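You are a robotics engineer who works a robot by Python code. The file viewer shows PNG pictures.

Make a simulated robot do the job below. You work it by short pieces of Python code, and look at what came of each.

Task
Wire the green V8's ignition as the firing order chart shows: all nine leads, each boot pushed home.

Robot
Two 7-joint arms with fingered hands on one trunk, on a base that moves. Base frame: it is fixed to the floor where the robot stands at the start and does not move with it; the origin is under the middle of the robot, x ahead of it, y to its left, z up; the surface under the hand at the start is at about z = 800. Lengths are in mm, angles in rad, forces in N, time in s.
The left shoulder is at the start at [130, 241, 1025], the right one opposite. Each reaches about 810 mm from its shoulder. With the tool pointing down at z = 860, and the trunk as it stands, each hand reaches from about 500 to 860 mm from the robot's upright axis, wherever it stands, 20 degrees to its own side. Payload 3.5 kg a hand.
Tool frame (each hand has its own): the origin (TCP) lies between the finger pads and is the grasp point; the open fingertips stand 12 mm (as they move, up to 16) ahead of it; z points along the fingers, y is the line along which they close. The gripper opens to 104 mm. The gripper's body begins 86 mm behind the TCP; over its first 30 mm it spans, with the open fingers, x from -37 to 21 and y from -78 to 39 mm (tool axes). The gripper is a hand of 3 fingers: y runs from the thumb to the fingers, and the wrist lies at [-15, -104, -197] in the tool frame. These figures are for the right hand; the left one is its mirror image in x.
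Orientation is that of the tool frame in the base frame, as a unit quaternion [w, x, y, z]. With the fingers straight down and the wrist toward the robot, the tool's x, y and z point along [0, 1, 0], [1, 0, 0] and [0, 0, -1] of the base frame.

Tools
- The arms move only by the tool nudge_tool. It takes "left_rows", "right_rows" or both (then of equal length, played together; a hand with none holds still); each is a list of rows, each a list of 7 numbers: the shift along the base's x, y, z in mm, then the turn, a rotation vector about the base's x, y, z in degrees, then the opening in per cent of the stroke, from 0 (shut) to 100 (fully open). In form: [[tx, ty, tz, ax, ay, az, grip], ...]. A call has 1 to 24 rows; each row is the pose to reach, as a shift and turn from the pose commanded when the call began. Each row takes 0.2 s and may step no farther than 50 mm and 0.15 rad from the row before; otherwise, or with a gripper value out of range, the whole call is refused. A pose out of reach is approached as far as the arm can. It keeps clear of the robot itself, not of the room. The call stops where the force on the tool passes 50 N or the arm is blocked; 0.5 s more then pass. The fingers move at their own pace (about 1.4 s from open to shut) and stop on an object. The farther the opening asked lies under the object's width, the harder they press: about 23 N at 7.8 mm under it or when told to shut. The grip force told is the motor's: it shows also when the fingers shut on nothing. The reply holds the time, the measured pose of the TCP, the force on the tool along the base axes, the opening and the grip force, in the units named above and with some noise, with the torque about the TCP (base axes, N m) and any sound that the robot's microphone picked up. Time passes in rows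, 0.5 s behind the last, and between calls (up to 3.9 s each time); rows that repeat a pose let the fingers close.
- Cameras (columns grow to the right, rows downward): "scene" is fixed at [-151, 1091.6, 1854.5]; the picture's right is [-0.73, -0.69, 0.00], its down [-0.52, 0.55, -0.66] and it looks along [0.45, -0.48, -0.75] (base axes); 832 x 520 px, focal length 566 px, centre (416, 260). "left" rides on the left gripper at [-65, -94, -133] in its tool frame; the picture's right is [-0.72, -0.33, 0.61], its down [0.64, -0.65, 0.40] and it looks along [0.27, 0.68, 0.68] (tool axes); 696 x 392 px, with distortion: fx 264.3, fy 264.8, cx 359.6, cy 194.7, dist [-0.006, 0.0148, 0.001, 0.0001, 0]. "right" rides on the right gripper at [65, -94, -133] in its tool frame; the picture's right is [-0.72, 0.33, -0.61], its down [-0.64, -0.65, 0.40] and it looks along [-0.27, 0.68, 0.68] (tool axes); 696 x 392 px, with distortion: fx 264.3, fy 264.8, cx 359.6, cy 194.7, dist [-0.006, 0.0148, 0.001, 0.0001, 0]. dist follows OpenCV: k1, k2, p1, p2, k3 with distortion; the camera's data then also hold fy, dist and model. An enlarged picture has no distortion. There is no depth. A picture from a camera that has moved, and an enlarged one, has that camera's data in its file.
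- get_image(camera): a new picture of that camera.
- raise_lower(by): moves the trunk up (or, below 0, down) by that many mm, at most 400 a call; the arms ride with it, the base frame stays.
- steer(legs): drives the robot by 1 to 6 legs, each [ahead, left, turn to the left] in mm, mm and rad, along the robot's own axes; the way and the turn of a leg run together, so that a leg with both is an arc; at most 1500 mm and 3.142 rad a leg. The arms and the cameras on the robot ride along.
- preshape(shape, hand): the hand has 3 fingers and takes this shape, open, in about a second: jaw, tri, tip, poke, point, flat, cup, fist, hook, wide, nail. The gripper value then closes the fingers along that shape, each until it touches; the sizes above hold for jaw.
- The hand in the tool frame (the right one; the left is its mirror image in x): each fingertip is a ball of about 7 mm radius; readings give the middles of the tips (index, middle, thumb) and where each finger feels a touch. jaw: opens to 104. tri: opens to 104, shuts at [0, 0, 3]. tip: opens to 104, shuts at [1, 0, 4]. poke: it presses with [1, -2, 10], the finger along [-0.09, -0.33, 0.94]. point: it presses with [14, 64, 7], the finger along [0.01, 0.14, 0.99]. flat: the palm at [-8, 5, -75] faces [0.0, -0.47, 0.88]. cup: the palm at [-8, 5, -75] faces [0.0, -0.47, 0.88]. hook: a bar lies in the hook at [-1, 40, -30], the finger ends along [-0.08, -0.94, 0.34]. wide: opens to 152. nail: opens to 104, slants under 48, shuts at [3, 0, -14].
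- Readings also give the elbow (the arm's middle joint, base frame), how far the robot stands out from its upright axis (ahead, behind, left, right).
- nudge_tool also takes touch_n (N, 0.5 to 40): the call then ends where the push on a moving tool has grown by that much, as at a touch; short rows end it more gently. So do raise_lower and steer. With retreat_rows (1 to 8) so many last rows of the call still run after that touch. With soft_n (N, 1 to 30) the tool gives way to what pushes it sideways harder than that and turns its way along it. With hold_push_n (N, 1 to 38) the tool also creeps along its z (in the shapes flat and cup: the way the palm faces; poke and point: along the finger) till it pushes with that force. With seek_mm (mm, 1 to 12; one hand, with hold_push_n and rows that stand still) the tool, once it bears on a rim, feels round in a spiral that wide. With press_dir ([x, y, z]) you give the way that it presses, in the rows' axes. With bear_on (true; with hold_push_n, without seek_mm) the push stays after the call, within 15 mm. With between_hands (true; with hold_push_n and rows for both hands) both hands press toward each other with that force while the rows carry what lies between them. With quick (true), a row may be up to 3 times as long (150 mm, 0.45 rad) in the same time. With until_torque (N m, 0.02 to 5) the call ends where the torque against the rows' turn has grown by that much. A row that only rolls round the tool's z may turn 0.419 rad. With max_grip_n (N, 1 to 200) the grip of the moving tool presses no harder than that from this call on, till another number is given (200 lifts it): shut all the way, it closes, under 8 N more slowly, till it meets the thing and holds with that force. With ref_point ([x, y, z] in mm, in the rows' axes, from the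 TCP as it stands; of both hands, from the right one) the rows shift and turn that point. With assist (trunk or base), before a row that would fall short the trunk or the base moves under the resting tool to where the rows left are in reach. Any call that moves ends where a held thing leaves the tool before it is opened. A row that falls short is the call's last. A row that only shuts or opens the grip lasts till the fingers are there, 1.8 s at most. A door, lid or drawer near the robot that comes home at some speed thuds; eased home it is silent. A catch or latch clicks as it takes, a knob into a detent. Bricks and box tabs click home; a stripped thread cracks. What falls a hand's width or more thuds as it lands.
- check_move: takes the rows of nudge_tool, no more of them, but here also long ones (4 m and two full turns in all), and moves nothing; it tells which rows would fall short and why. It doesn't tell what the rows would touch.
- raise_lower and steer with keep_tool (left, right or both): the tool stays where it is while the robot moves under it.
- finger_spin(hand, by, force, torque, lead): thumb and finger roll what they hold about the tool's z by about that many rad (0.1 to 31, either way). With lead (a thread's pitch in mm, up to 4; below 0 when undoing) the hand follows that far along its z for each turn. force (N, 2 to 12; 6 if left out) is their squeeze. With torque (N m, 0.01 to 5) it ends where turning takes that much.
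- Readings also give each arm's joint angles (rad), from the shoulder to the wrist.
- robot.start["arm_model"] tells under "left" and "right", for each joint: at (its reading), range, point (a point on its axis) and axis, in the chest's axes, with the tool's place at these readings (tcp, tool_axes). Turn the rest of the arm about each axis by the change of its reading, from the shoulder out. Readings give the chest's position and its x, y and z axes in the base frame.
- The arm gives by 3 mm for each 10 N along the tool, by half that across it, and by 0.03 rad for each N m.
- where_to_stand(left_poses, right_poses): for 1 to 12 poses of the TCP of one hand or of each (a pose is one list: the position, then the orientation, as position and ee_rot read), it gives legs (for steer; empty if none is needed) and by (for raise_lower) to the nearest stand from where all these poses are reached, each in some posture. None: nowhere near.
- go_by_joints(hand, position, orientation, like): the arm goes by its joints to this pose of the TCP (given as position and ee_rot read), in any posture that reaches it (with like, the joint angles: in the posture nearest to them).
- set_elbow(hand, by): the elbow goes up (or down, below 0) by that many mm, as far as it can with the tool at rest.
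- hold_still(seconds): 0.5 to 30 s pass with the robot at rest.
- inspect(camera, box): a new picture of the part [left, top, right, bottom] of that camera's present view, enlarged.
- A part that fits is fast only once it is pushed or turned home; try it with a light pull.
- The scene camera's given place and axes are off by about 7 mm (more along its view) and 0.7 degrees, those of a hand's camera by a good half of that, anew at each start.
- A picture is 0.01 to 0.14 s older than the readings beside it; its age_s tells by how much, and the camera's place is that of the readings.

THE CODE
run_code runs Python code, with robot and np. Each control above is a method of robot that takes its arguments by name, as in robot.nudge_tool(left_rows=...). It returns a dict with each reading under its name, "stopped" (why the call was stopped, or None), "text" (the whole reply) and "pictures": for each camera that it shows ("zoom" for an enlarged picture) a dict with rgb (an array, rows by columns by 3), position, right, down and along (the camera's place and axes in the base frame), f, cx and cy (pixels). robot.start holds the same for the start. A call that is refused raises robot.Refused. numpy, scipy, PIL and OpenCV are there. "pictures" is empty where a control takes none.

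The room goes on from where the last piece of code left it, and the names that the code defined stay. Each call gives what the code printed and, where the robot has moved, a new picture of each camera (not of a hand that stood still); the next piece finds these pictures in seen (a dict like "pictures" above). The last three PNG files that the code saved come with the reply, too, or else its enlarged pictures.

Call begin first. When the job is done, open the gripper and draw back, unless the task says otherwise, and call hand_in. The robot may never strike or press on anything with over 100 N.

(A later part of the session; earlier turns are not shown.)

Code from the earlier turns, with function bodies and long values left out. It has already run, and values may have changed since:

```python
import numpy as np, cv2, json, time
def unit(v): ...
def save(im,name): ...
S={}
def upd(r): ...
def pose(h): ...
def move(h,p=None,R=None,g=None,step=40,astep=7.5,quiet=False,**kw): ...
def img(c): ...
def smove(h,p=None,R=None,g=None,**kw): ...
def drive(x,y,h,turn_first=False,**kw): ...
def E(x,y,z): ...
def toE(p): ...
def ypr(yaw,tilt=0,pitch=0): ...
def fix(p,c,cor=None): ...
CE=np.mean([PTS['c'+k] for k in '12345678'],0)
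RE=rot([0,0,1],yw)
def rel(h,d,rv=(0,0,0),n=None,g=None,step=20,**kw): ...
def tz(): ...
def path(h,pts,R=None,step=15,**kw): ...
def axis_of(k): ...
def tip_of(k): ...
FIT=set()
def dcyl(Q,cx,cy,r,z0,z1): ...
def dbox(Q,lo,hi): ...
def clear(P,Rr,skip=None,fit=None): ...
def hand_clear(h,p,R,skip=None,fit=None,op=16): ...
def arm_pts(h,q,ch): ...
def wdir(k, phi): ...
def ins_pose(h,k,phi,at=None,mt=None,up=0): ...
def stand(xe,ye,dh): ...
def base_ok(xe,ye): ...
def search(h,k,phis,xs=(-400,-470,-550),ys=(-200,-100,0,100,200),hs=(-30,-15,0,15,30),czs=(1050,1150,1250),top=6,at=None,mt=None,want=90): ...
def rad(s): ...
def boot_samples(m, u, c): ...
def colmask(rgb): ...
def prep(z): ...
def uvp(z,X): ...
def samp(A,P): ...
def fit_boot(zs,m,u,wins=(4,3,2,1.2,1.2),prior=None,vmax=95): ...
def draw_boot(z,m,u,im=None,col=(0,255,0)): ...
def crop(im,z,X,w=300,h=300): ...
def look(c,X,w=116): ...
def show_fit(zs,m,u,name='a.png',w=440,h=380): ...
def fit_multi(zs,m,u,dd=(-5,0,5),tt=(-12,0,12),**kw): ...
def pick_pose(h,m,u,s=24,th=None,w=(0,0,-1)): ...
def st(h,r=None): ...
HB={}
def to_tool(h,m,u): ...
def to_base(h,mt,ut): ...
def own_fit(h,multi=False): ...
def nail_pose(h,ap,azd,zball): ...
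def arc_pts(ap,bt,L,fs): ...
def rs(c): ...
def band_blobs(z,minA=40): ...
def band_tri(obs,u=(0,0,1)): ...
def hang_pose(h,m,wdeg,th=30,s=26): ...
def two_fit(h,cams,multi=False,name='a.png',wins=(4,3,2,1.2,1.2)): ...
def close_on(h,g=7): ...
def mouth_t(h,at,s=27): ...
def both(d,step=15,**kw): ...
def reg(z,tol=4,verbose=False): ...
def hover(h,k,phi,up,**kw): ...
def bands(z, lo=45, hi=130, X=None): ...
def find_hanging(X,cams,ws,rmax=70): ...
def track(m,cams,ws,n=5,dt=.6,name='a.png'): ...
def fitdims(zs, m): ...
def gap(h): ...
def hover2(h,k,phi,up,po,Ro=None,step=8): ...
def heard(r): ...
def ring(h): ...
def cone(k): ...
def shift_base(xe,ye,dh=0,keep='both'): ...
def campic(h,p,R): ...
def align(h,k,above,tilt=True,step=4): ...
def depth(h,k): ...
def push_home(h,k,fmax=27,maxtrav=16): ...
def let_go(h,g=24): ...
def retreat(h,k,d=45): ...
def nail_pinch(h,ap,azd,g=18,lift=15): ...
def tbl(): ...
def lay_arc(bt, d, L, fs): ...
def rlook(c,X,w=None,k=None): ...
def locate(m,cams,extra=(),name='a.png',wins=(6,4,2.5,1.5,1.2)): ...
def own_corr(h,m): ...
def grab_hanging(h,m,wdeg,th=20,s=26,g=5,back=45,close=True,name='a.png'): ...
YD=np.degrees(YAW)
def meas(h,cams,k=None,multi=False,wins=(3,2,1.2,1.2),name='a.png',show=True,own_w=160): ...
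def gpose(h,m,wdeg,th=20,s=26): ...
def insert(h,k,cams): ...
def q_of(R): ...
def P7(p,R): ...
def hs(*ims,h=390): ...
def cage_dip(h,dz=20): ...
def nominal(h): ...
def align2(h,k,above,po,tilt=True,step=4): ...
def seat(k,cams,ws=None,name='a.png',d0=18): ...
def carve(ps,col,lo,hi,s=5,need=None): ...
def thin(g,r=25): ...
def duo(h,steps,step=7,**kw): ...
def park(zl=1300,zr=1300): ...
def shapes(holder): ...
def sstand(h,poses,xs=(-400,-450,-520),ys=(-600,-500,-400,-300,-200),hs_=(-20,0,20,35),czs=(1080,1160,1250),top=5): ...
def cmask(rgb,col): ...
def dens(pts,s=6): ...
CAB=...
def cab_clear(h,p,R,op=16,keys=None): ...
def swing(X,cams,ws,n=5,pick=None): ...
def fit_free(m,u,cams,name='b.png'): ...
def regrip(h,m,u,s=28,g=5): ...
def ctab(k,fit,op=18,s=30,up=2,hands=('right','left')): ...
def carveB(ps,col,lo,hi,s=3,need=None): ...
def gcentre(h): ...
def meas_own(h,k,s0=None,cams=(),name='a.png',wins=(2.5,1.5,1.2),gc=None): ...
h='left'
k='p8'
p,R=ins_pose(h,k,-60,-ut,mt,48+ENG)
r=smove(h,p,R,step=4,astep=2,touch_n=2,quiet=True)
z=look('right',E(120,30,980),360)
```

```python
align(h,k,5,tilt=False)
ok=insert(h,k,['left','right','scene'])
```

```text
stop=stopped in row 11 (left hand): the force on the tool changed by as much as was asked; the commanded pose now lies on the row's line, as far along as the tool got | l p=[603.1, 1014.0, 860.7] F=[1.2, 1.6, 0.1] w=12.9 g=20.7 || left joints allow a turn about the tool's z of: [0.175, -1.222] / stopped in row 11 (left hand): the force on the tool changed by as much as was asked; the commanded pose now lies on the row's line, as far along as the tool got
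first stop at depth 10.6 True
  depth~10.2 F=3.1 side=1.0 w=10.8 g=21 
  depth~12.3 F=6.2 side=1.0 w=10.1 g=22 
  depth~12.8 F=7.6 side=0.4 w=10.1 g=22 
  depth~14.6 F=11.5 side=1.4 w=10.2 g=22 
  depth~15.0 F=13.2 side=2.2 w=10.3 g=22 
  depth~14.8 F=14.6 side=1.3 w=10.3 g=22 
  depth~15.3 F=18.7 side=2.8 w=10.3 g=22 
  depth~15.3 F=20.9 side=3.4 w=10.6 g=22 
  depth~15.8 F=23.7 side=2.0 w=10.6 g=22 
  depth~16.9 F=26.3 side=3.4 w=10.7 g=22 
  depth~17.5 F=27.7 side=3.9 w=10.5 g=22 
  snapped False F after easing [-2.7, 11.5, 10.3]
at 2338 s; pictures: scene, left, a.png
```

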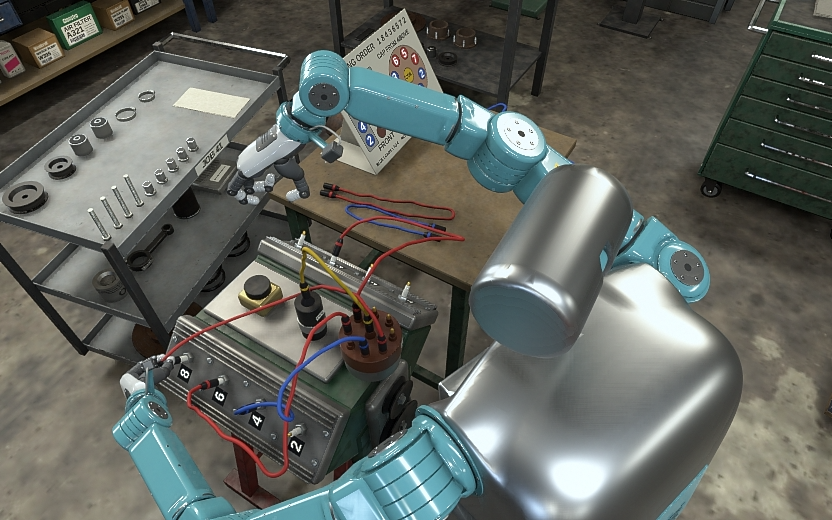

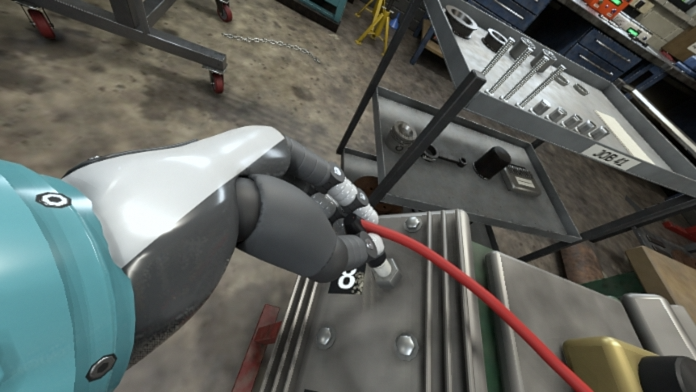

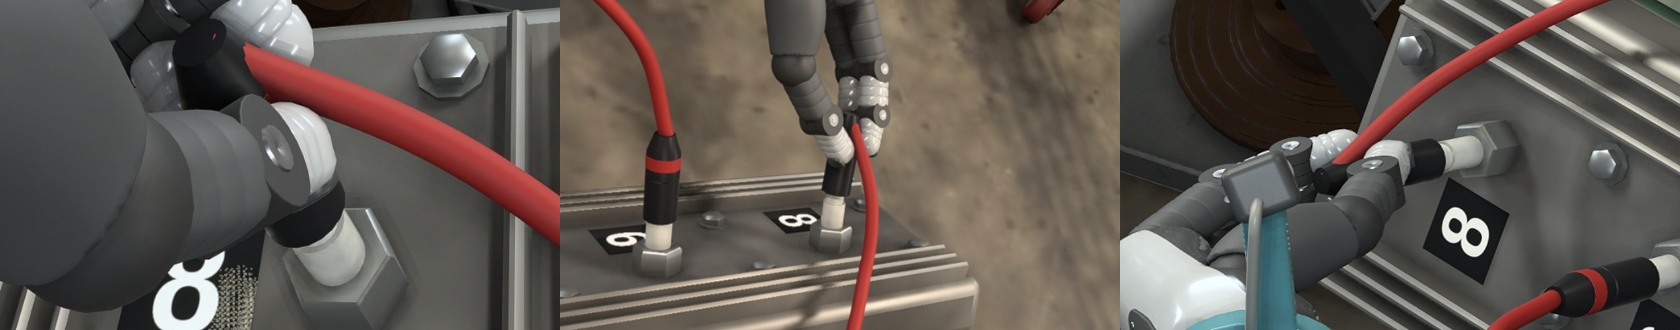

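```python
a=axis_of(k)
F=np.array(S['left_contact_force']);print(F@a)
rel(h,-a*3,step=1.5,quiet=True);upd(robot.hold_still(seconds=.6));print(S['left_contact_force']);st(h,S) if False else None
zs=meas(h,['left','right','scene'],k,multi=True,wins=(4,2.5,1.5,1.2))
m,u=to_base(h,*HB[h]);print(u@RE,a@RE)
```

```text
-15.63539002641373
[-0.9, 7.2, 8.1]
 in hand: mouth [ 6.7 -2.6 26.4] s26 [-1.   2.2  2. ] a [0.3, -0.19, 0.94] [(24, 33), (43, 45), (26, 35)] [None, None, None] w 10.4 g 22.2
 to p8 : above tip -15.5 lateral(E) [-0.  -0.3  0.3] tilt 7.5
[0.1 0.8 0.6] [ 0.  -0.7 -0.7]
at 2340 s; pictures: scene, a.png
```

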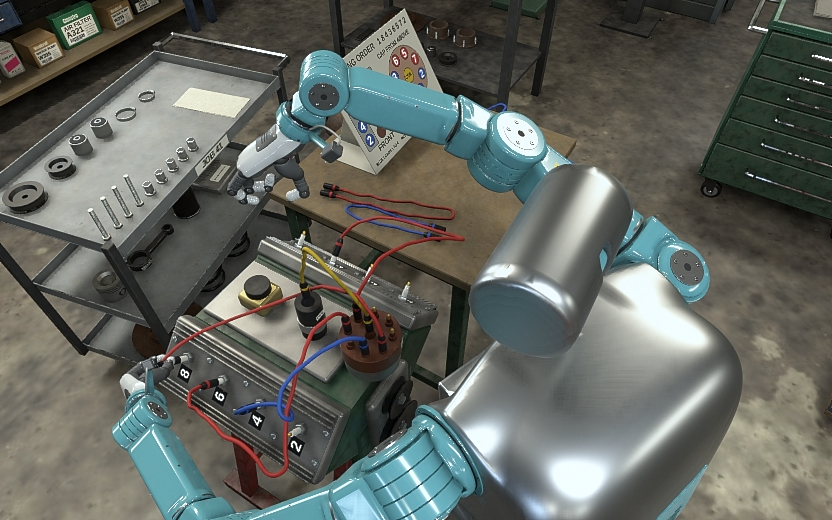

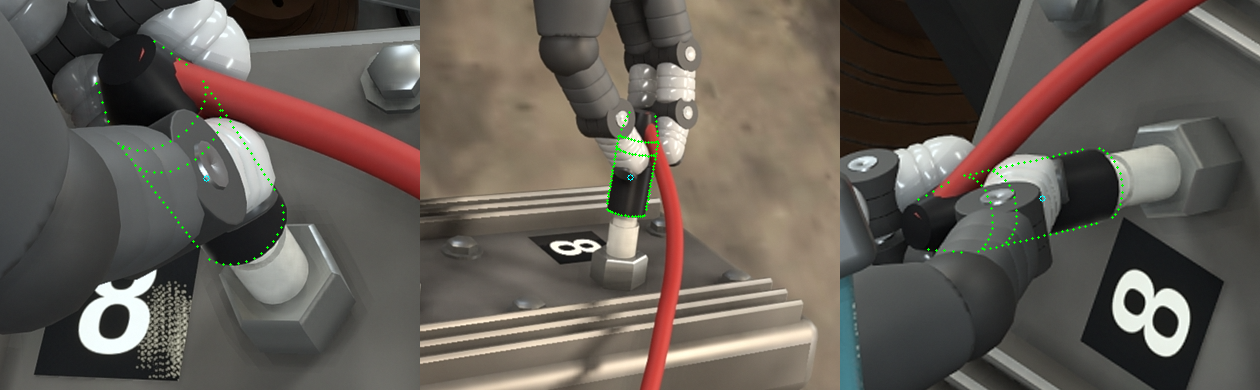

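```python
rel(h,-a*3.5,step=1.5,quiet=True);upd(robot.hold_still(seconds=.5));print(S['left_contact_force'],depth(h,k))
align(h,k,-depth(h,k),step=1.5);upd(robot.hold_still(seconds=.6));print(S['left_contact_force'],S['left_grip_width'])
zs=meas(h,['left','right','scene'],k,multi=True,wins=(3,2,1.5,1.2))
m,u=to_base(h,*HB[h]);print((u@RE).round(2).tolist())
```

```text
[0.1, 6.1, 4.8] 15.22287733161458
[0.5, 3.6, 3.5] 10.2
 in hand: mouth [ 8.8 -0.6 27.9] s26 [0.7 3.2 3.5] a [0.31, -0.15, 0.94] [(22, 31), (43, 47), (12, 22)] [None, None, None] w 10.2 g 22.0
 to p8 : above tip -16.5 lateral(E) [ 0.4  1.3 -1.3] tilt 2.5
[-0.03, 0.68, 0.73]
at 2343 s; pictures: scene, left, a.png
```

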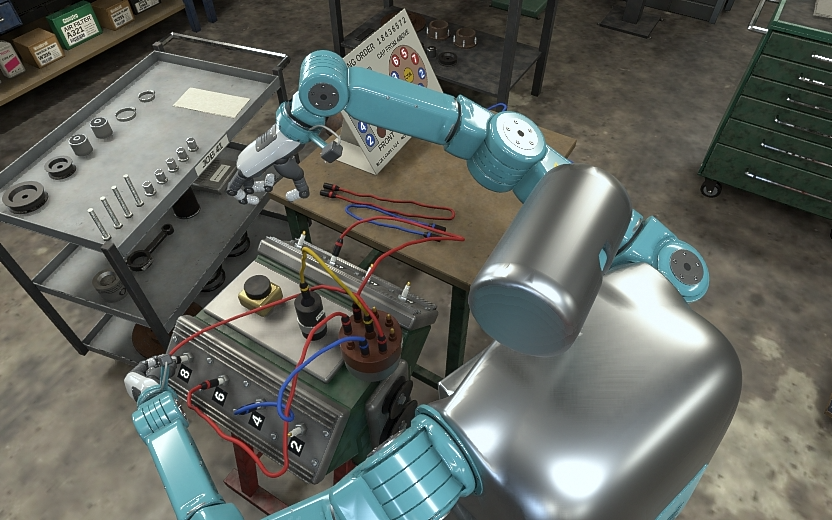

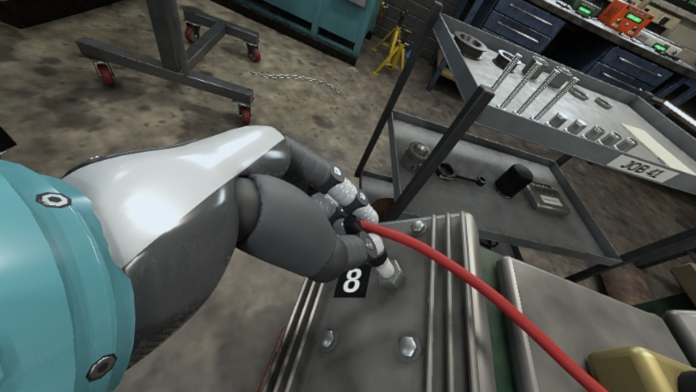

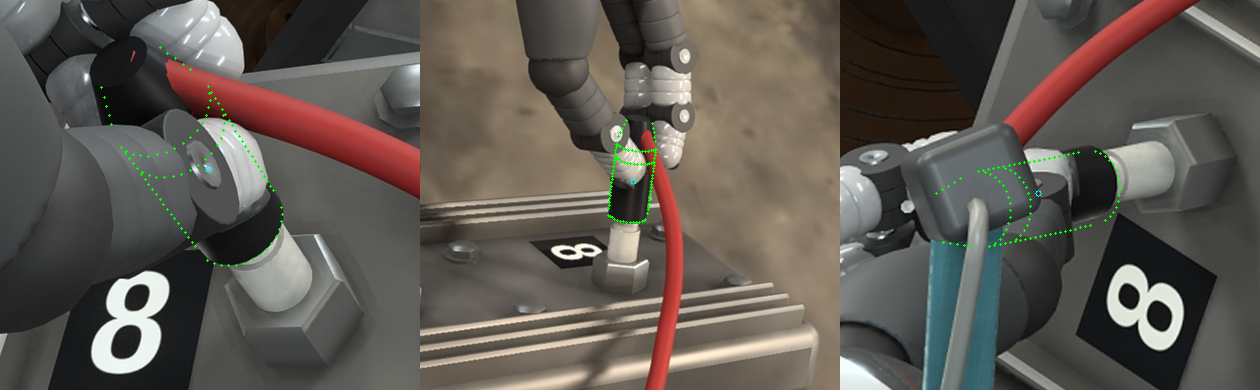

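```python
ok=push_home(h,k,fmax=27,maxtrav=8)
ims=[cv2.resize(look(c,tip_of(k),100 if c=='scene' else 120)['rgb'],(560,330)) for c in ['left','right','scene']];save(np.hstack(ims),'a.png')
```

```text
depth~16.7 F=8.4 side=0.9 w=10.2 g=22 
  depth~17.2 F=12.1 side=0.7 w=10.3 g=22 
  depth~17.6 F=14.7 side=1.0 w=10.3 g=22 
  depth~21.9 F=12.2 side=0.6 w=10.3 g=22 ['heard: snap']
  depth~22.2 F=14.2 side=2.0 w=10.3 g=22 
  snapped True F after easing [-1.9, 5.9, 5.9]
at 2347 s; pictures: scene, left, a.png
```

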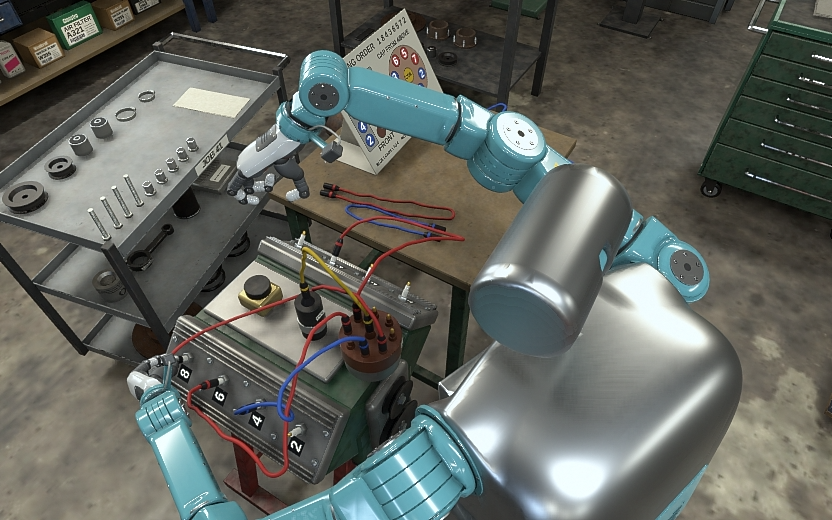

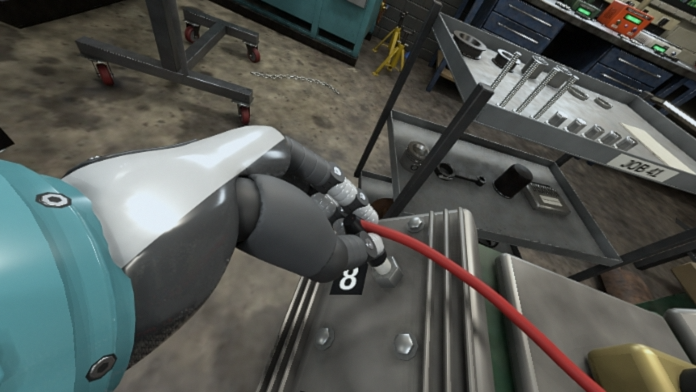

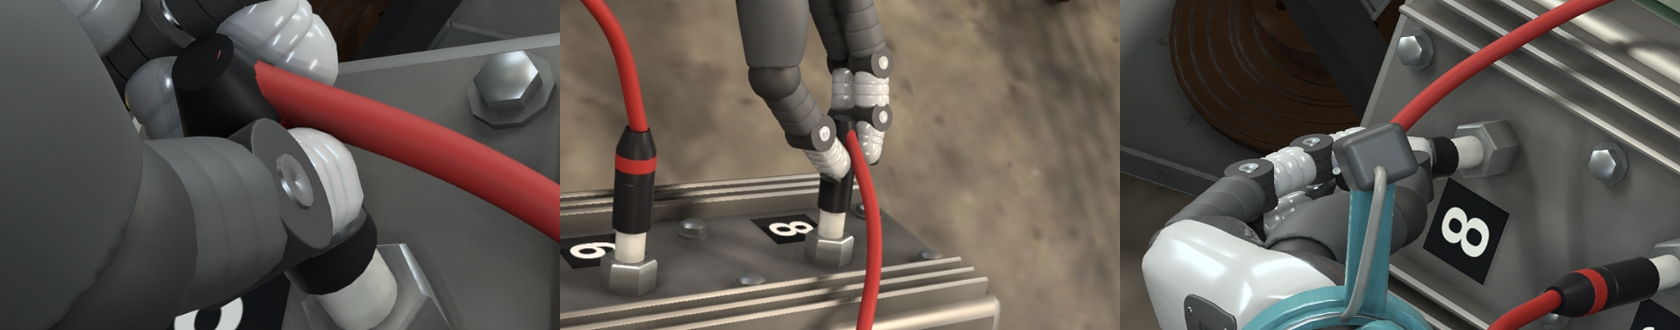

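```python
rel(h,-a*2.5,step=1.5,quiet=True)
let_go(h,26);FIT.add('p8');print(S['left_contact_force'],S['left_grip_width'])
r=retreat(h,k,60);print(r['stopped'] if r else None,S['left_contact_force'])
m2,u2=seat(k,['left','right','scene'],{'scene':70})
z=look('right',E(180,80,950),360);save(z['rgb'],'b.png')
```

```text
[1.0, -0.3, 0.4] 26.1
None [0.0, 1.3, -0.5]
p8 depth 21.8 lateral [ 1.9  0.7 -0.7] tilt 1.6 [(50, 63), (26, 51), (65, 75)]
at 2353 s; pictures: scene, left, a.png, b.png
```

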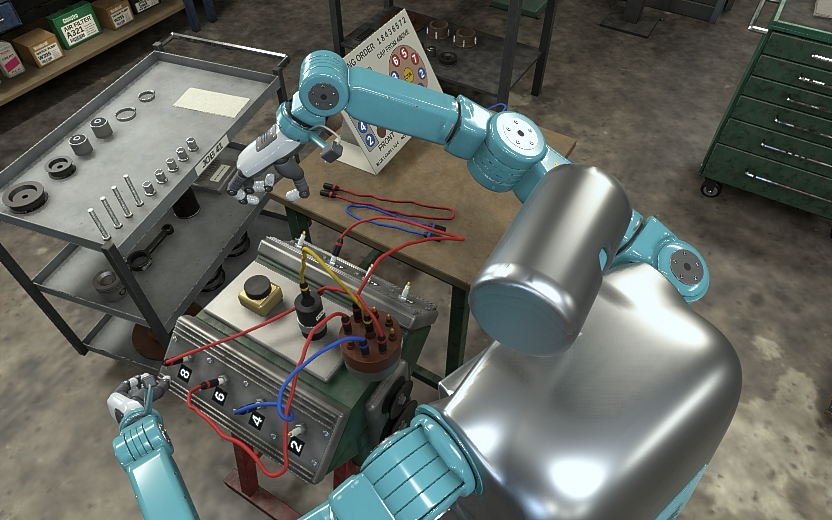

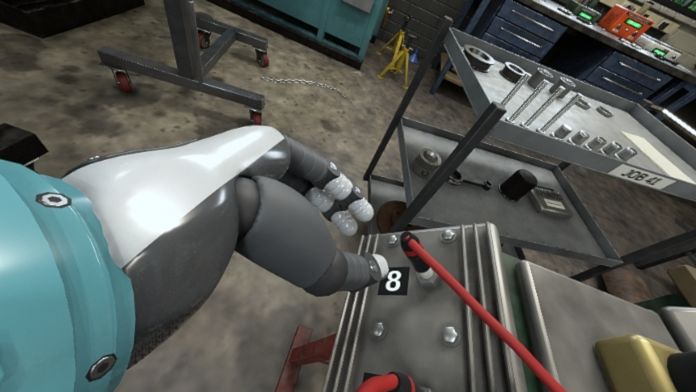

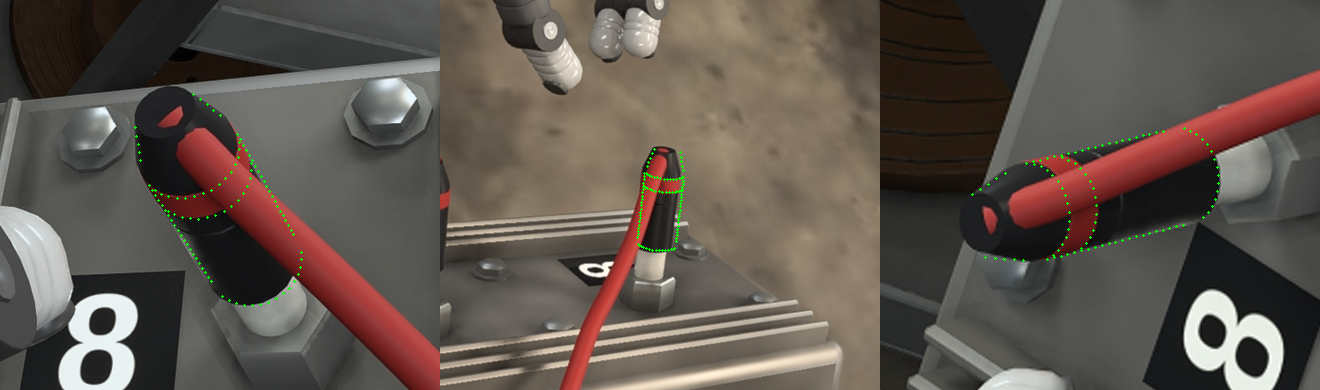

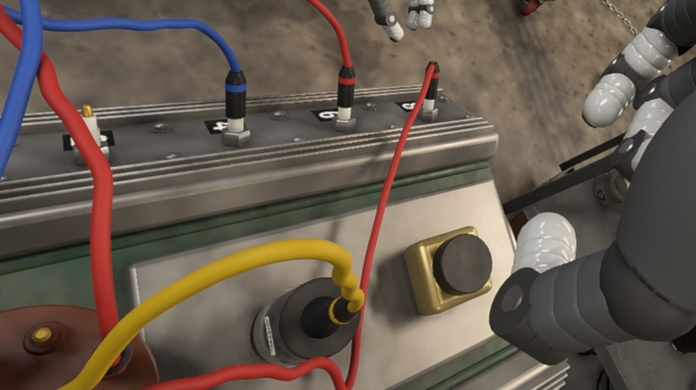

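```python
p,R=pose('left')
r=path('left',[E(335,340,980),E(300,340,1120)],step=20,quiet=True)
smove('left',E(120,260,1250),ypr(-50),step=30,quiet=True)
print(toE(pose('left')[0]),np.round(S['left_joint angles'],2))
pa=look('right',E(60,0,1000),330);pb=look('left',E(60,0,1000),250);pc=look('scene',E(60,0,1000),170)
save(hs(pa['rgb'],pb['rgb']),'a.png');save(pc['rgb'],'b.png')
```

```text
[ 119.6  259.6 1250.3] [ 1.7  1.1 -0.6  1.7  1.7 -1.9  0.1]
at 2359 s; pictures: scene, left, a.png, b.png
```

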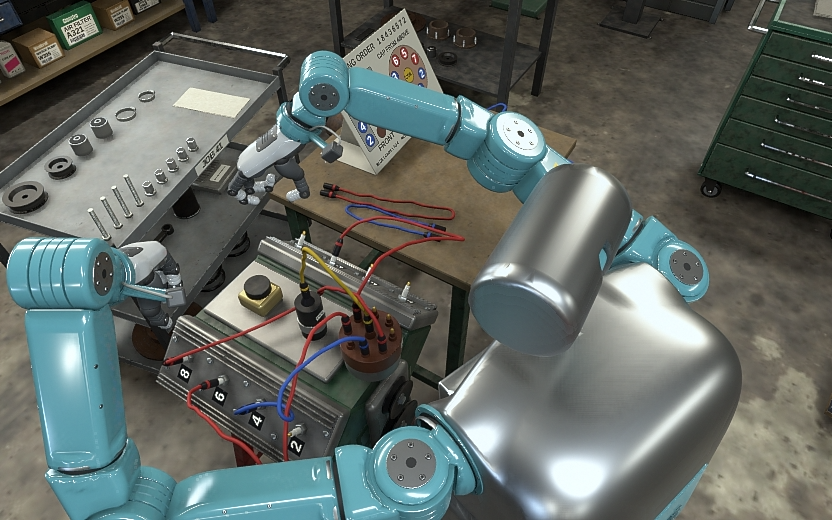

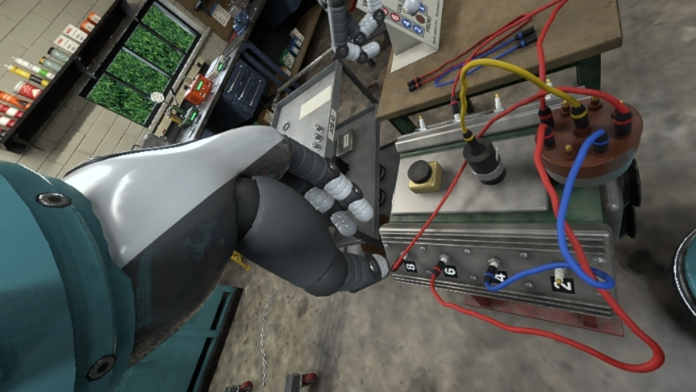

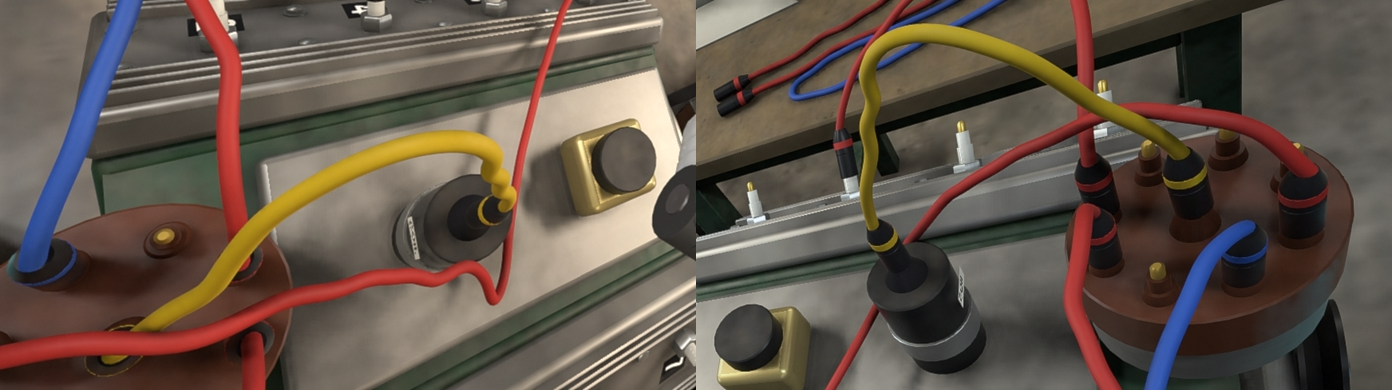

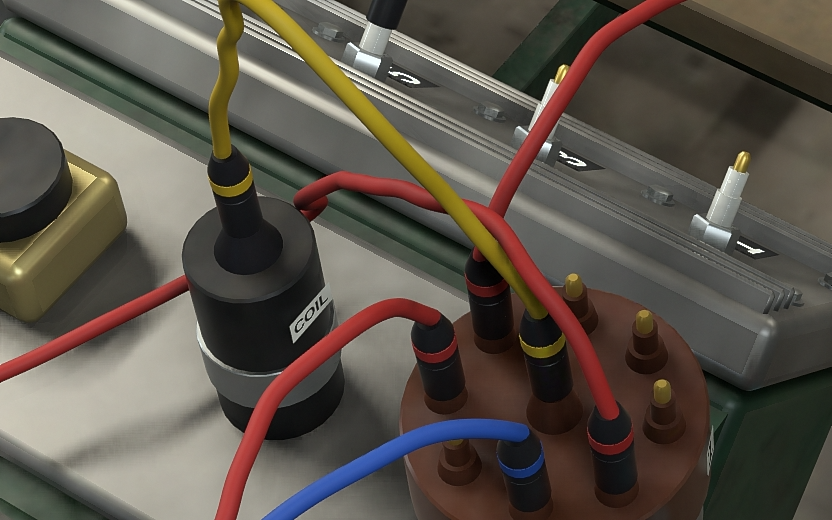

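```python
ps=[fix(img(c),c) for c in ('scene','left','right')]
g=carve([pa,pb,pc],'red',(-60,-70,930),(200,40,1100),s=4,need=3)
for c,n in sorted(thin(g,18),key=lambda t:t[0][0]): print(c.round().tolist(),n)
print({k_:(len(v),toE(v[0]).round().tolist(),toE(v[-1]).round().tolist()) for k_,v in CAB.items()})
```

```text
[3.0, 1.0, 988.0] 18
[8.0, 6.0, 998.0] 1
[13.0, 4.0, 1030.0] 22
[20.0, 6.0, 1048.0] 36
[28.0, 9.0, 1064.0] 28
[33.0, 11.0, 1078.0] 24
[33.0, 18.0, 1091.0] 19
[40.0, 15.0, 1093.0] 8
[122.0, 17.0, 1093.0] 37
[127.0, 4.0, 1090.0] 21
[127.0, 23.0, 1074.0] 4
[130.0, 9.0, 1074.0] 61
[137.0, 17.0, 1049.0] 7
[137.0, 7.0, 1056.0] 40
[142.0, 14.0, 1024.0] 13
[143.0, 5.0, 1039.0] 33
[147.0, 3.0, 991.0] 47
[149.0, 2.0, 1020.0] 29
[149.0, 11.0, 1006.0] 5
[154.0, -1.0, 1006.0] 8
[155.0, -5.0, 975.0] 11
[160.0, 2.0, 984.0] 2
{'6': (99, [40.0, 16.0, 1000.0], [244.0, 232.0, 868.0]), '5': (101, [40.0, -16.0, 1000.0], [244.0, -232.0, 868.0]), 'y': (55, [0.0, 0.0, 1009.0], [150.0, -0.0, 1009.0]), '4': (67, [-16.0, 40.0, 1000.0], [144.0, 232.0, 868.0])}
at 2359 s; pictures: none, as the robot has not moved
```

```python
g=carve([pa,pb,pc],'r',(-60,-70,930),(200,40,1100),s=4,need=3)
for c,n in sorted(thin(g,18),key=lambda t:t[0][0]): print(c.round().tolist(),n)
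```

```text
[-17.0, 8.0, 1028.0] 23
[-8.0, 9.0, 1041.0] 48
[2.0, 8.0, 1051.0] 16
[7.0, 0.0, 1038.0] 23
[16.0, -1.0, 1048.0] 41
[32.0, -10.0, 1037.0] 11
[36.0, 35.0, 1097.0] 3
[39.0, 20.0, 1078.0] 18
[40.0, 27.0, 1011.0] 33
[40.0, -17.0, 1033.0] 7
[40.0, 37.0, 1030.0] 17
[40.0, 20.0, 990.0] 8
[41.0, -5.0, 1044.0] 17
[41.0, -27.0, 1015.0] 64
[44.0, -34.0, 978.0] 13
[44.0, -34.0, 994.0] 9
[44.0, -16.0, 999.0] 5
[44.0, 10.0, 965.0] 26
[44.0, -12.0, 1022.0] 8
[45.0, 8.0, 1058.0] 10
[45.0, 12.0, 992.0] 14
[46.0, -12.0, 981.0] 7
[52.0, -2.0, 970.0] 1
[53.0, -5.0, 945.0] 26
[58.0, -5.0, 1037.0] 38
[58.0, -8.0, 932.0] 14
[66.0, -2.0, 1044.0] 2
[73.0, -9.0, 1027.0] 45
[85.0, -7.0, 1029.0] 6
[89.0, -13.0, 1014.0] 41
[100.0, -10.0, 1018.0] 1
[104.0, -17.0, 1002.0] 37
[116.0, -18.0, 998.0] 1
[120.0, -24.0, 984.0] 45
[135.0, -26.0, 965.0] 41
[147.0, -32.0, 947.0] 29
[153.0, -42.0, 934.0] 16
at 2359 s; pictures: none, as the robot has not moved
```

```python
pts8=[(-40,16,1000),(-30,13,1018),(-15,8,1032),(7,0,1040),(40,-5,1044),(58,-5,1037),(89,-13,1014),(120,-24,984),(147,-32,947),(160,-42,930),(190,0,915),(260,110,905),(344,232,868)]
c=dens(pts8);print(np.array(c)[:2])
CAB['8']=np.array(c) if np.linalg.norm(np.array(c)[0]-E(-40,16,1000))<5 else np.array(dens([E(*q) for q in pts8]))
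print(toE(CAB['8'][0]))
F0=set(FIT)
ctab('c1',F0);ctab('c2',F0|{'c1'});ctab('c7',F0|{'c1','c2'});ctab('c3',F0)
print();ctab('c2',F0);ctab('c7',F0);ctab('c1',F0|{'c2'});ctab('c2',F0|{'c1','c7'});ctab('c7',F0|{'c1'})
```

```text
[[ 274.6  726.9 1000. ]
 [ 278.   726.7 1006. ]]
[ -40.   16. 1000.]
c1 right 30:4c8/108 45:8c8/158 60:7c2/208 75:5c2/15y 90:5cC/9y 105:2cC/5y 120:0cC/-18 135:-9cC/-78 150:-12cC/-128 165:-2c8/-108 180:-1c8/-58
c1 left -30:-15c8/-108 -45:-7c8/-128 -60:1c8/-98 -75:0cC/-48 -90:-9cC/-2y -105:-12cC/-8y -120:-2cC/-118 -135:4c8/28 -150:-1c8/-28 -165:-4c8/-98 -180:-3c8/-14y
c2 right 30:-4c1/218 45:-3c1/215 60:0c1/155 75:4c1/115 90:8c1/05 105:7c7/-85 120:5c7/-95 135:4cC/-95 150:2cC/-15 165:0cC/-28 180:-9cC/-108
c2 left -30:0cC/-108 -45:-9cC/-68 -60:-12cC/-6y -75:-2cC/-9y -90:4c1/-108 -105:-1c1/-45 -120:-4c1/-95 -135:-3c1/-105 -150:0c1/-105 -165:3cC/-23y -180:-1cC/-45y
c7 right 30:4cC/-35 45:5c2/-95 60:-0c2/-85 75:-3c2/-35 90:-3c2/05 105:0c2/-55 120:-2c5/-95 135:-1c5/-65 150:-8c5/-25 165:-15c5/-125 180:-7c5/-125
c7 left -30:-2c5/-68 -45:-1c5/-75 -60:-8c5/-85 -75:-15c5/-14y -90:-7c5/-18y -105:0c2/-17y -120:3cC/-18y -135:-1cC/-20y -150:-1cC/-23y -165:4cC/-30y -180:5c5/-28y
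c3 right 30:-2c6/-10y 45:-1c6/-124 60:-8c6/-114 75:-15c6/-11y 90:-7c6/-17y 105:0c4/-19y 120:4cC/-17y 135:-1cC/-17y 150:-1cC/-148 165:4cC/-118 180:5c6/-78
c3 left -30:4cC/-58 -45:4c4/-86 -60:-1c4/-96 -75:-4c4/-84 -90:-3c4/-124 -105:0c4/-104 -120:-2c6/-84 -135:-1c6/-76 -150:-8c6/-46 -165:-15c6/-136 -180:-7c6/-126

c2 right 30:11c1/218 45:10c1/215 60:11c1/155 75:12c7/115 90:10c7/05 105:7c7/-85 120:5c7/-95 135:4cC/-95 150:2cC/-15 165:0cC/-28 180:-9cC/-108
c2 left -30:0cC/-108 -45:-9cC/-68 -60:-12cC/-6y -75:-2cC/-9y -90:7c5/-108 -105:5c5/-45 -120:5c7/-95 -135:6c7/-105 -150:9c7/-105 -165:3cC/-23y -180:-1cC/-45y
c7 right 30:4cC/-35 45:10cC/-95 60:11c5/-85 75:7c5/-35 90:4c5/05 105:0c5/-55 120:-2c5/-95 135:-1c5/-65 150:-8c5/-25 165:-15c5/-125 180:-7c5/-125
c7 left -30:-2c5/-68 -45:-1c5/-75 -60:-8c5/-85 -75:-15c5/-14y -90:-7c5/-18y -105:1c5/-17y -120:3cC/-18y -135:-1cC/-20y -150:-1cC/-23y -165:4cC/-30y -180:5c5/-28y
c1 right 30:-2c2/108 45:-1c2/158 60:-8c2/208 75:-15c2/15y 90:-7c2/9y 105:1c2/5y 120:0cC/-18 135:-9cC/-78 150:-12cC/-128 165:-2c8/-108 180:-1c8/-58
c1 left -30:-15c8/-108 -45:-7c8/-128 -60:1c8/-98 -75:0cC/-48 -90:-9cC/-2y -105:-12cC/-8y -120:-2c2/-118 -135:-1c2/28 -150:-8c2/-28 -165:-15c2/-98 -180:-7c2/-14y
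c2 right 30:-4c1/218 45:-3c1/215 60:0c1/155 75:-2c7/115 90:-1c7/05 105:-8c7/-85 120:-15c7/-95 135:-7c7/-95 150:1c7/-15 165:0cC/-28 180:-9cC/-108
c2 left -30:0cC/-108 -45:-9cC/-68 -60:-12cC/-6y -75:-2c7/-9y -90:-1c7/-108 -105:-8c7/-45 -120:-15c7/-95 -135:-7c7/-105 -150:0c1/-105 -165:3cC/-23y -180:-1cC/-45y
c7 right 30:4cC/-35 45:10cC/-95 60:11c5/-85 75:7c5/-35 90:4c5/05 105:0c5/-55 120:-2c5/-95 135:-1c5/-65 150:-8c5/-25 165:-15c5/-125 180:-7c5/-125
c7 left -30:-2c5/-68 -45:-1c5/-75 -60:-8c5/-85 -75:-15c5/-14y -90:-7c5/-18y -105:1c5/-17y -120:3cC/-18y -135:-1cC/-20y -150:-1cC/-23y -165:4cC/-30y -180:5c5/-28y
at 2359 s; pictures: none, as the robot has not moved
```

```python
park()
print(YD,CE,S['chest position'])
ap=np.array([356,-125.]);poses=[nail_pose('left',ap,10,788),nail_pose('left',ap,10,900)]
print(toE([356,-125,0]))
o=sstand('left',poses,xs=(-480,-540,-600,-660),ys=(-1150,-1050,-950,-850),hs_=(-30,-15,0),czs=(1050,1130,1190),top=8)
```

```text
NOT MOVED: right hand would fall short: row 2 (row 2: joint 2 at its end (1 is at the shoulder); short by 38.0 mm and 0.0 rad; the last pose is in reach with the trunk moved by 100.0 mm; with assist the robot looks for a place from which the rows are in reach)
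[ 2.3  0.9 -1.2  1.8  1.6 -1.9  0.8] [ 2.6  0.9 -1.6  1.8  1.7 -1.7  0.9]
12.495952008019696 [317.1 720.    0. ] [-39.9, 685.7, 1191.7]
[-144.8 -833.4    0. ]
(0.56, -660, -1150, 0, 1190, [0.7, 1.0, -0.9, 1.7, 0.6, -0.9, 0.8], (211.0, 'table'))
(0.54, -660, -950, 0, 1190, [0.8, 0.5, -1.1, 1.7, 0.3, -1.3, 1.1], (211.0, 'table'))
(0.5, -660, -1050, 0, 1190, [0.7, 0.8, -1.0, 1.8, 0.4, -1.1, 0.9], (211.0, 'table'))
(0.46, -660, -850, 0, 1190, [0.9, 0.2, -1.2, 1.6, 0.2, -1.3, 1.2], (211.0, 'table'))
(0.43, -660, -1150, 0, 1130, [0.8, 1.1, -0.9, 1.9, 0.7, -1.0, 0.8], (211.0, 'table'))
(0.43, -660, -950, 0, 1130, [1.0, 0.6, -1.2, 1.9, 0.4, -1.4, 1.1], (211.0, 'table'))
(0.38, -660, -850, 0, 1130, [1.1, 0.3, -1.3, 1.8, 0.3, -1.5, 1.2], (211.0, 'table'))
(0.37, -660, -1050, 0, 1130, [0.9, 0.9, -1.0, 2.0, 0.5, -1.2, 1.0], (211.0, 'table'))
at 2365 s; pictures: scene, right, left
```

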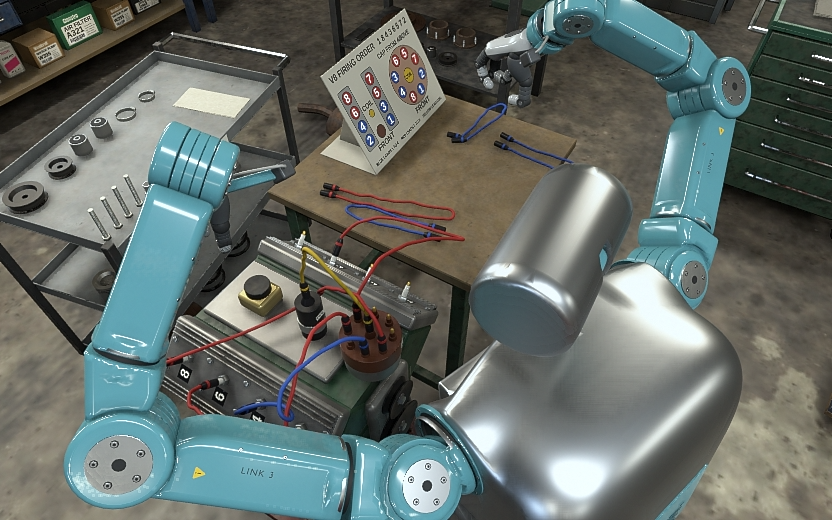

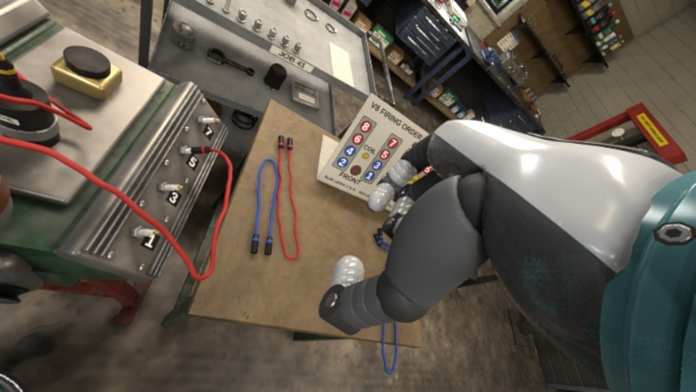

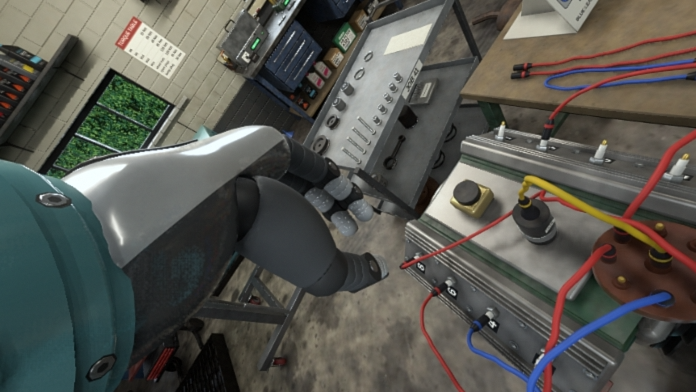

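```python
drive(*stand(-680,40,0))
drive(*stand(-690,-980,0))
shapes('left')
save(tbl(),'a.png')
```

```text
stop=None | l p=[23.0, 972.9, 1299.5] F=[-0.3, -0.2, 0.0] w=26.1 g=0.0 | r p=[136.1, 466.4, 1297.6] F=[-0.6, -0.2, -0.4] w=41.5 g=0.2
base [-357.2, 611.2, 0.22]
stop=None | l p=[235.3, -2.3, 1300.6] F=[-0.2, -0.3, 0.2] w=26.1 g=0.0 | r p=[356.1, -507.3, 1298.1] F=[0.3, 0.3, -0.9] w=41.5 g=0.2
base [-134.6, -372.8, 0.242]
at 2378 s; pictures: scene, right, left, a.png
```

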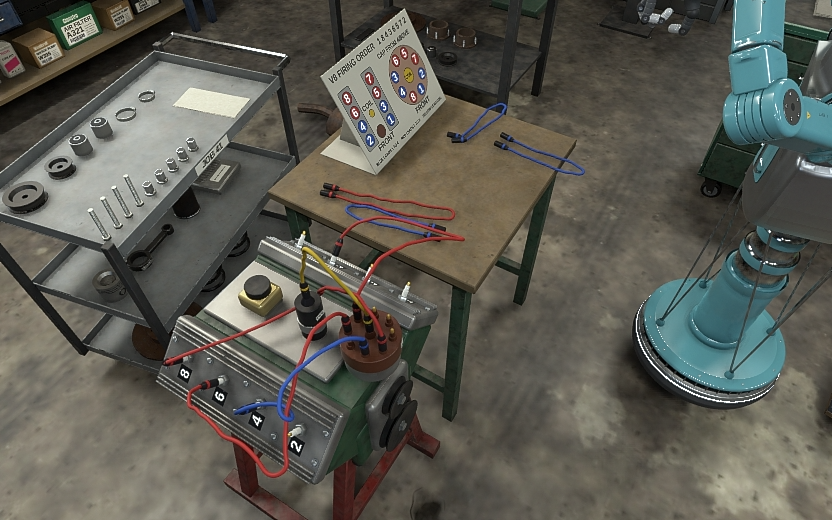

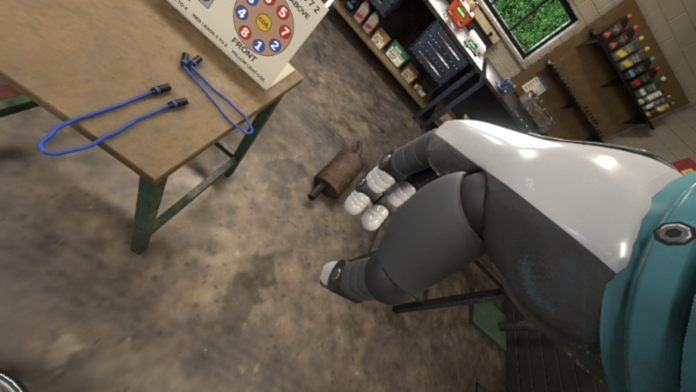

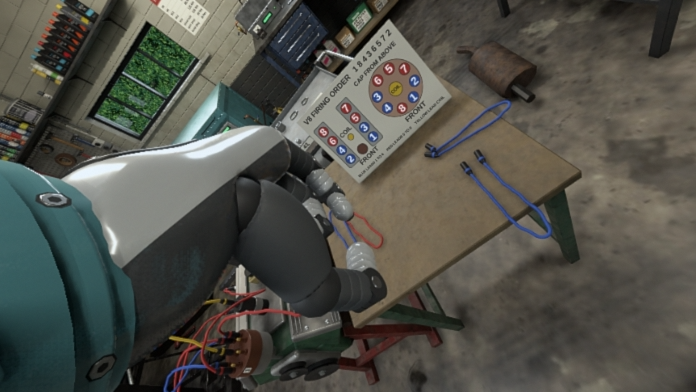

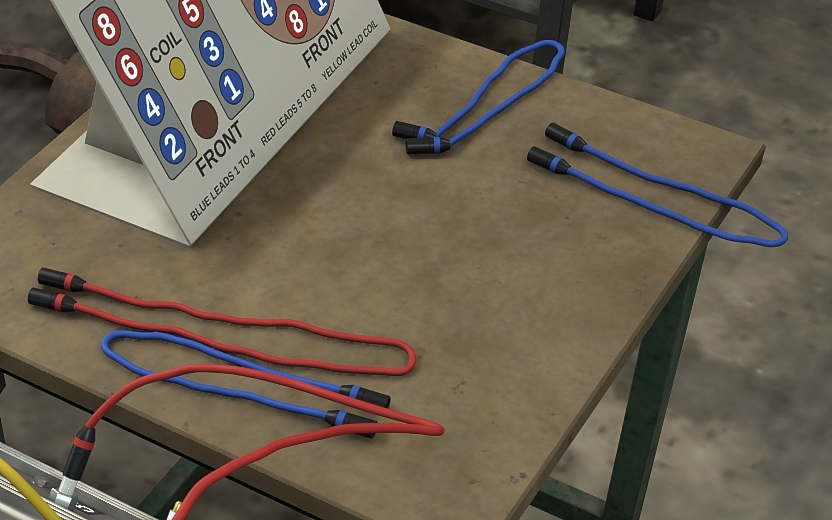

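```python
X=np.array([370,-122,803.])
zs=[look('scene',X,60),look('left',X,110),look('right',X,110)]
g=carveB(zs,'b',(330,-180,770),(460,-60,830),s=2,need=3)
for c,n in sorted(thin(g,12),key=lambda t:t[0][0]): print(c.round().tolist(),n)
save(hs(*[z['rgb'] for z in zs],h=300),'a.png')
```

```text
[356.0, -112.0, 815.0] 14
[356.0, -119.0, 803.0] 197
[361.0, -106.0, 802.0] 53
[361.0, -124.0, 795.0] 58
[368.0, -131.0, 803.0] 38
[371.0, -100.0, 803.0] 36
[379.0, -132.0, 803.0] 42
[380.0, -95.0, 804.0] 41
[388.0, -88.0, 804.0] 40
[392.0, -133.0, 803.0] 49
[398.0, -84.0, 804.0] 34
[403.0, -133.0, 804.0] 51
[408.0, -81.0, 804.0] 35
[415.0, -132.0, 804.0] 45
[416.0, -78.0, 805.0] 29
[426.0, -129.0, 805.0] 40
[426.0, -76.0, 804.0] 31
[435.0, -75.0, 803.0] 3
[435.0, -125.0, 804.0] 35
[444.0, -123.0, 805.0] 27
[451.0, -122.0, 802.0] 3
at 2378 s; pictures: a.png
```

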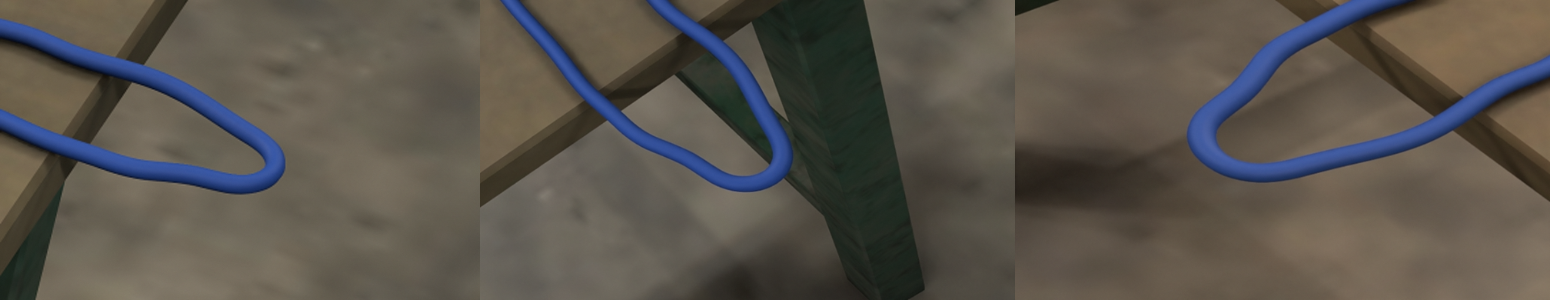

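```python
h='left';ap=np.array([359,-118.]);azd=12
pn,Rn=nail_pose(h,ap,azd,788)
smove(h,pn+[0,0,160],Rn,g=24,step=35,quiet=True)
r=smove(h,pn+[0,0,36],Rn,step=15,touch_n=3);st(h,r)
p,R=pose(h)
T=np.array(S['left_fingertips']) if 'left_fingertips' in S else None
print([k_ for k_ in S if k_.startswith('left')])
save(hs(look(h,X,190)['rgb'],look('scene',X,60)['rgb'],look('right',X,110)['rgb'],h=330),'a.png')
```

```text
stop=None | l p=[359.7, -115.7, 810.8] F=[0.4, 0.6, -1.5] w=25.1 g=0.1 || left joints allow a turn about the tool's z of: [0.698, -2.094]
 tips [[-2.6, 20.0, -14.9], [8.4, -2.5, -46.6], [-2.6, -20.2, -15.5]] touch None
['left_position', 'left_ee_rot', 'left_contact_force', 'left_wrist_torque', 'left_grip_width', 'left_grip_force', 'left_shape', 'left_fingertips', 'left_joint angles', 'left_elbow', "left joints allow a turn about the tool's z of", 'left_mean force', 'left hand out of reach, approached as far as the arm can', 'left_touch']
at 2387 s; pictures: scene, left, a.png
```

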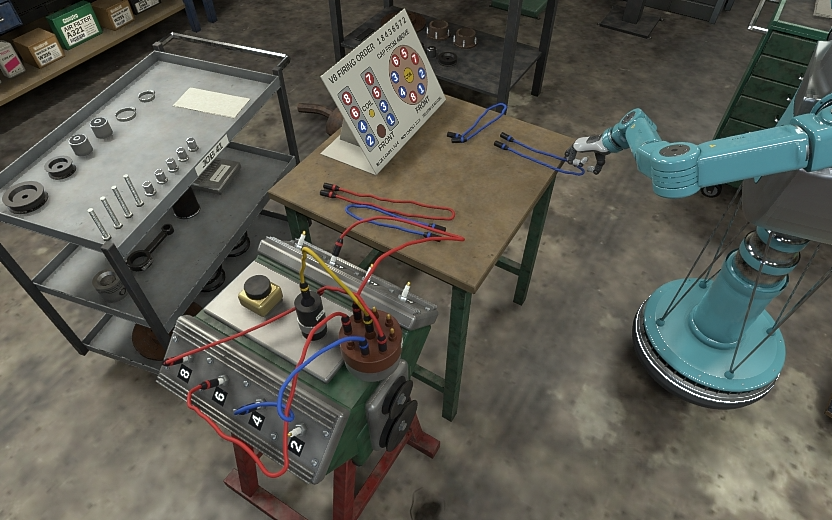

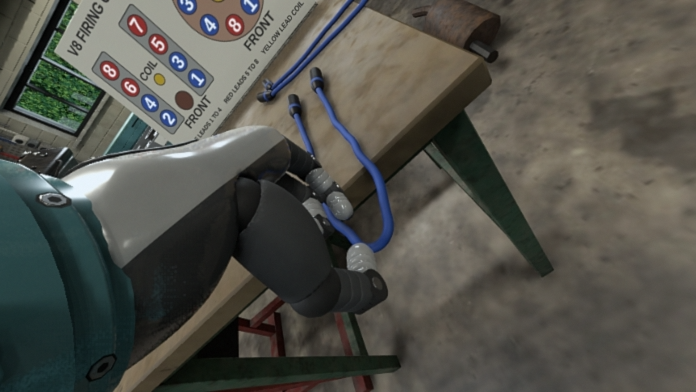

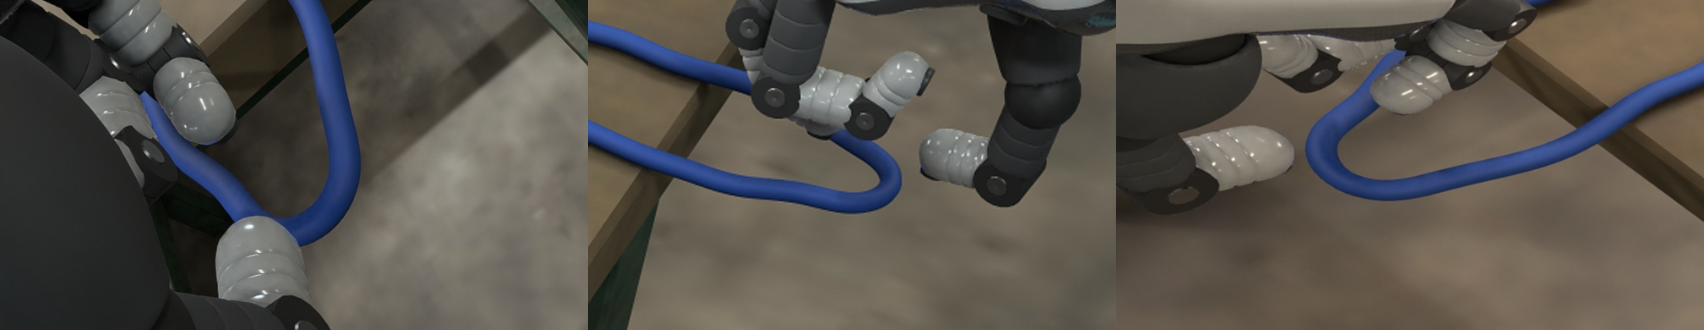

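```python
r=move(h,pn+[0,-2,1],Rn,step=5,touch_n=3);st(h,r)
save(hs(look(h,X,190)['rgb'],look('scene',X,60)['rgb'],look('right',X,110)['rgb'],h=330),'a.png')
```

```text
stop=None | l p=[361.5, -116.5, 774.8] F=[0.9, -0.2, 0.3] w=25.1 g=0.1 || left joints allow a turn about the tool's z of: [0.698, -1.92]
 tips [[-2.6, 20.0, -14.9], [8.4, -2.5, -46.6], [-2.6, -20.2, -15.5]] touch None
at 2389 s; pictures: scene, left, a.png
```

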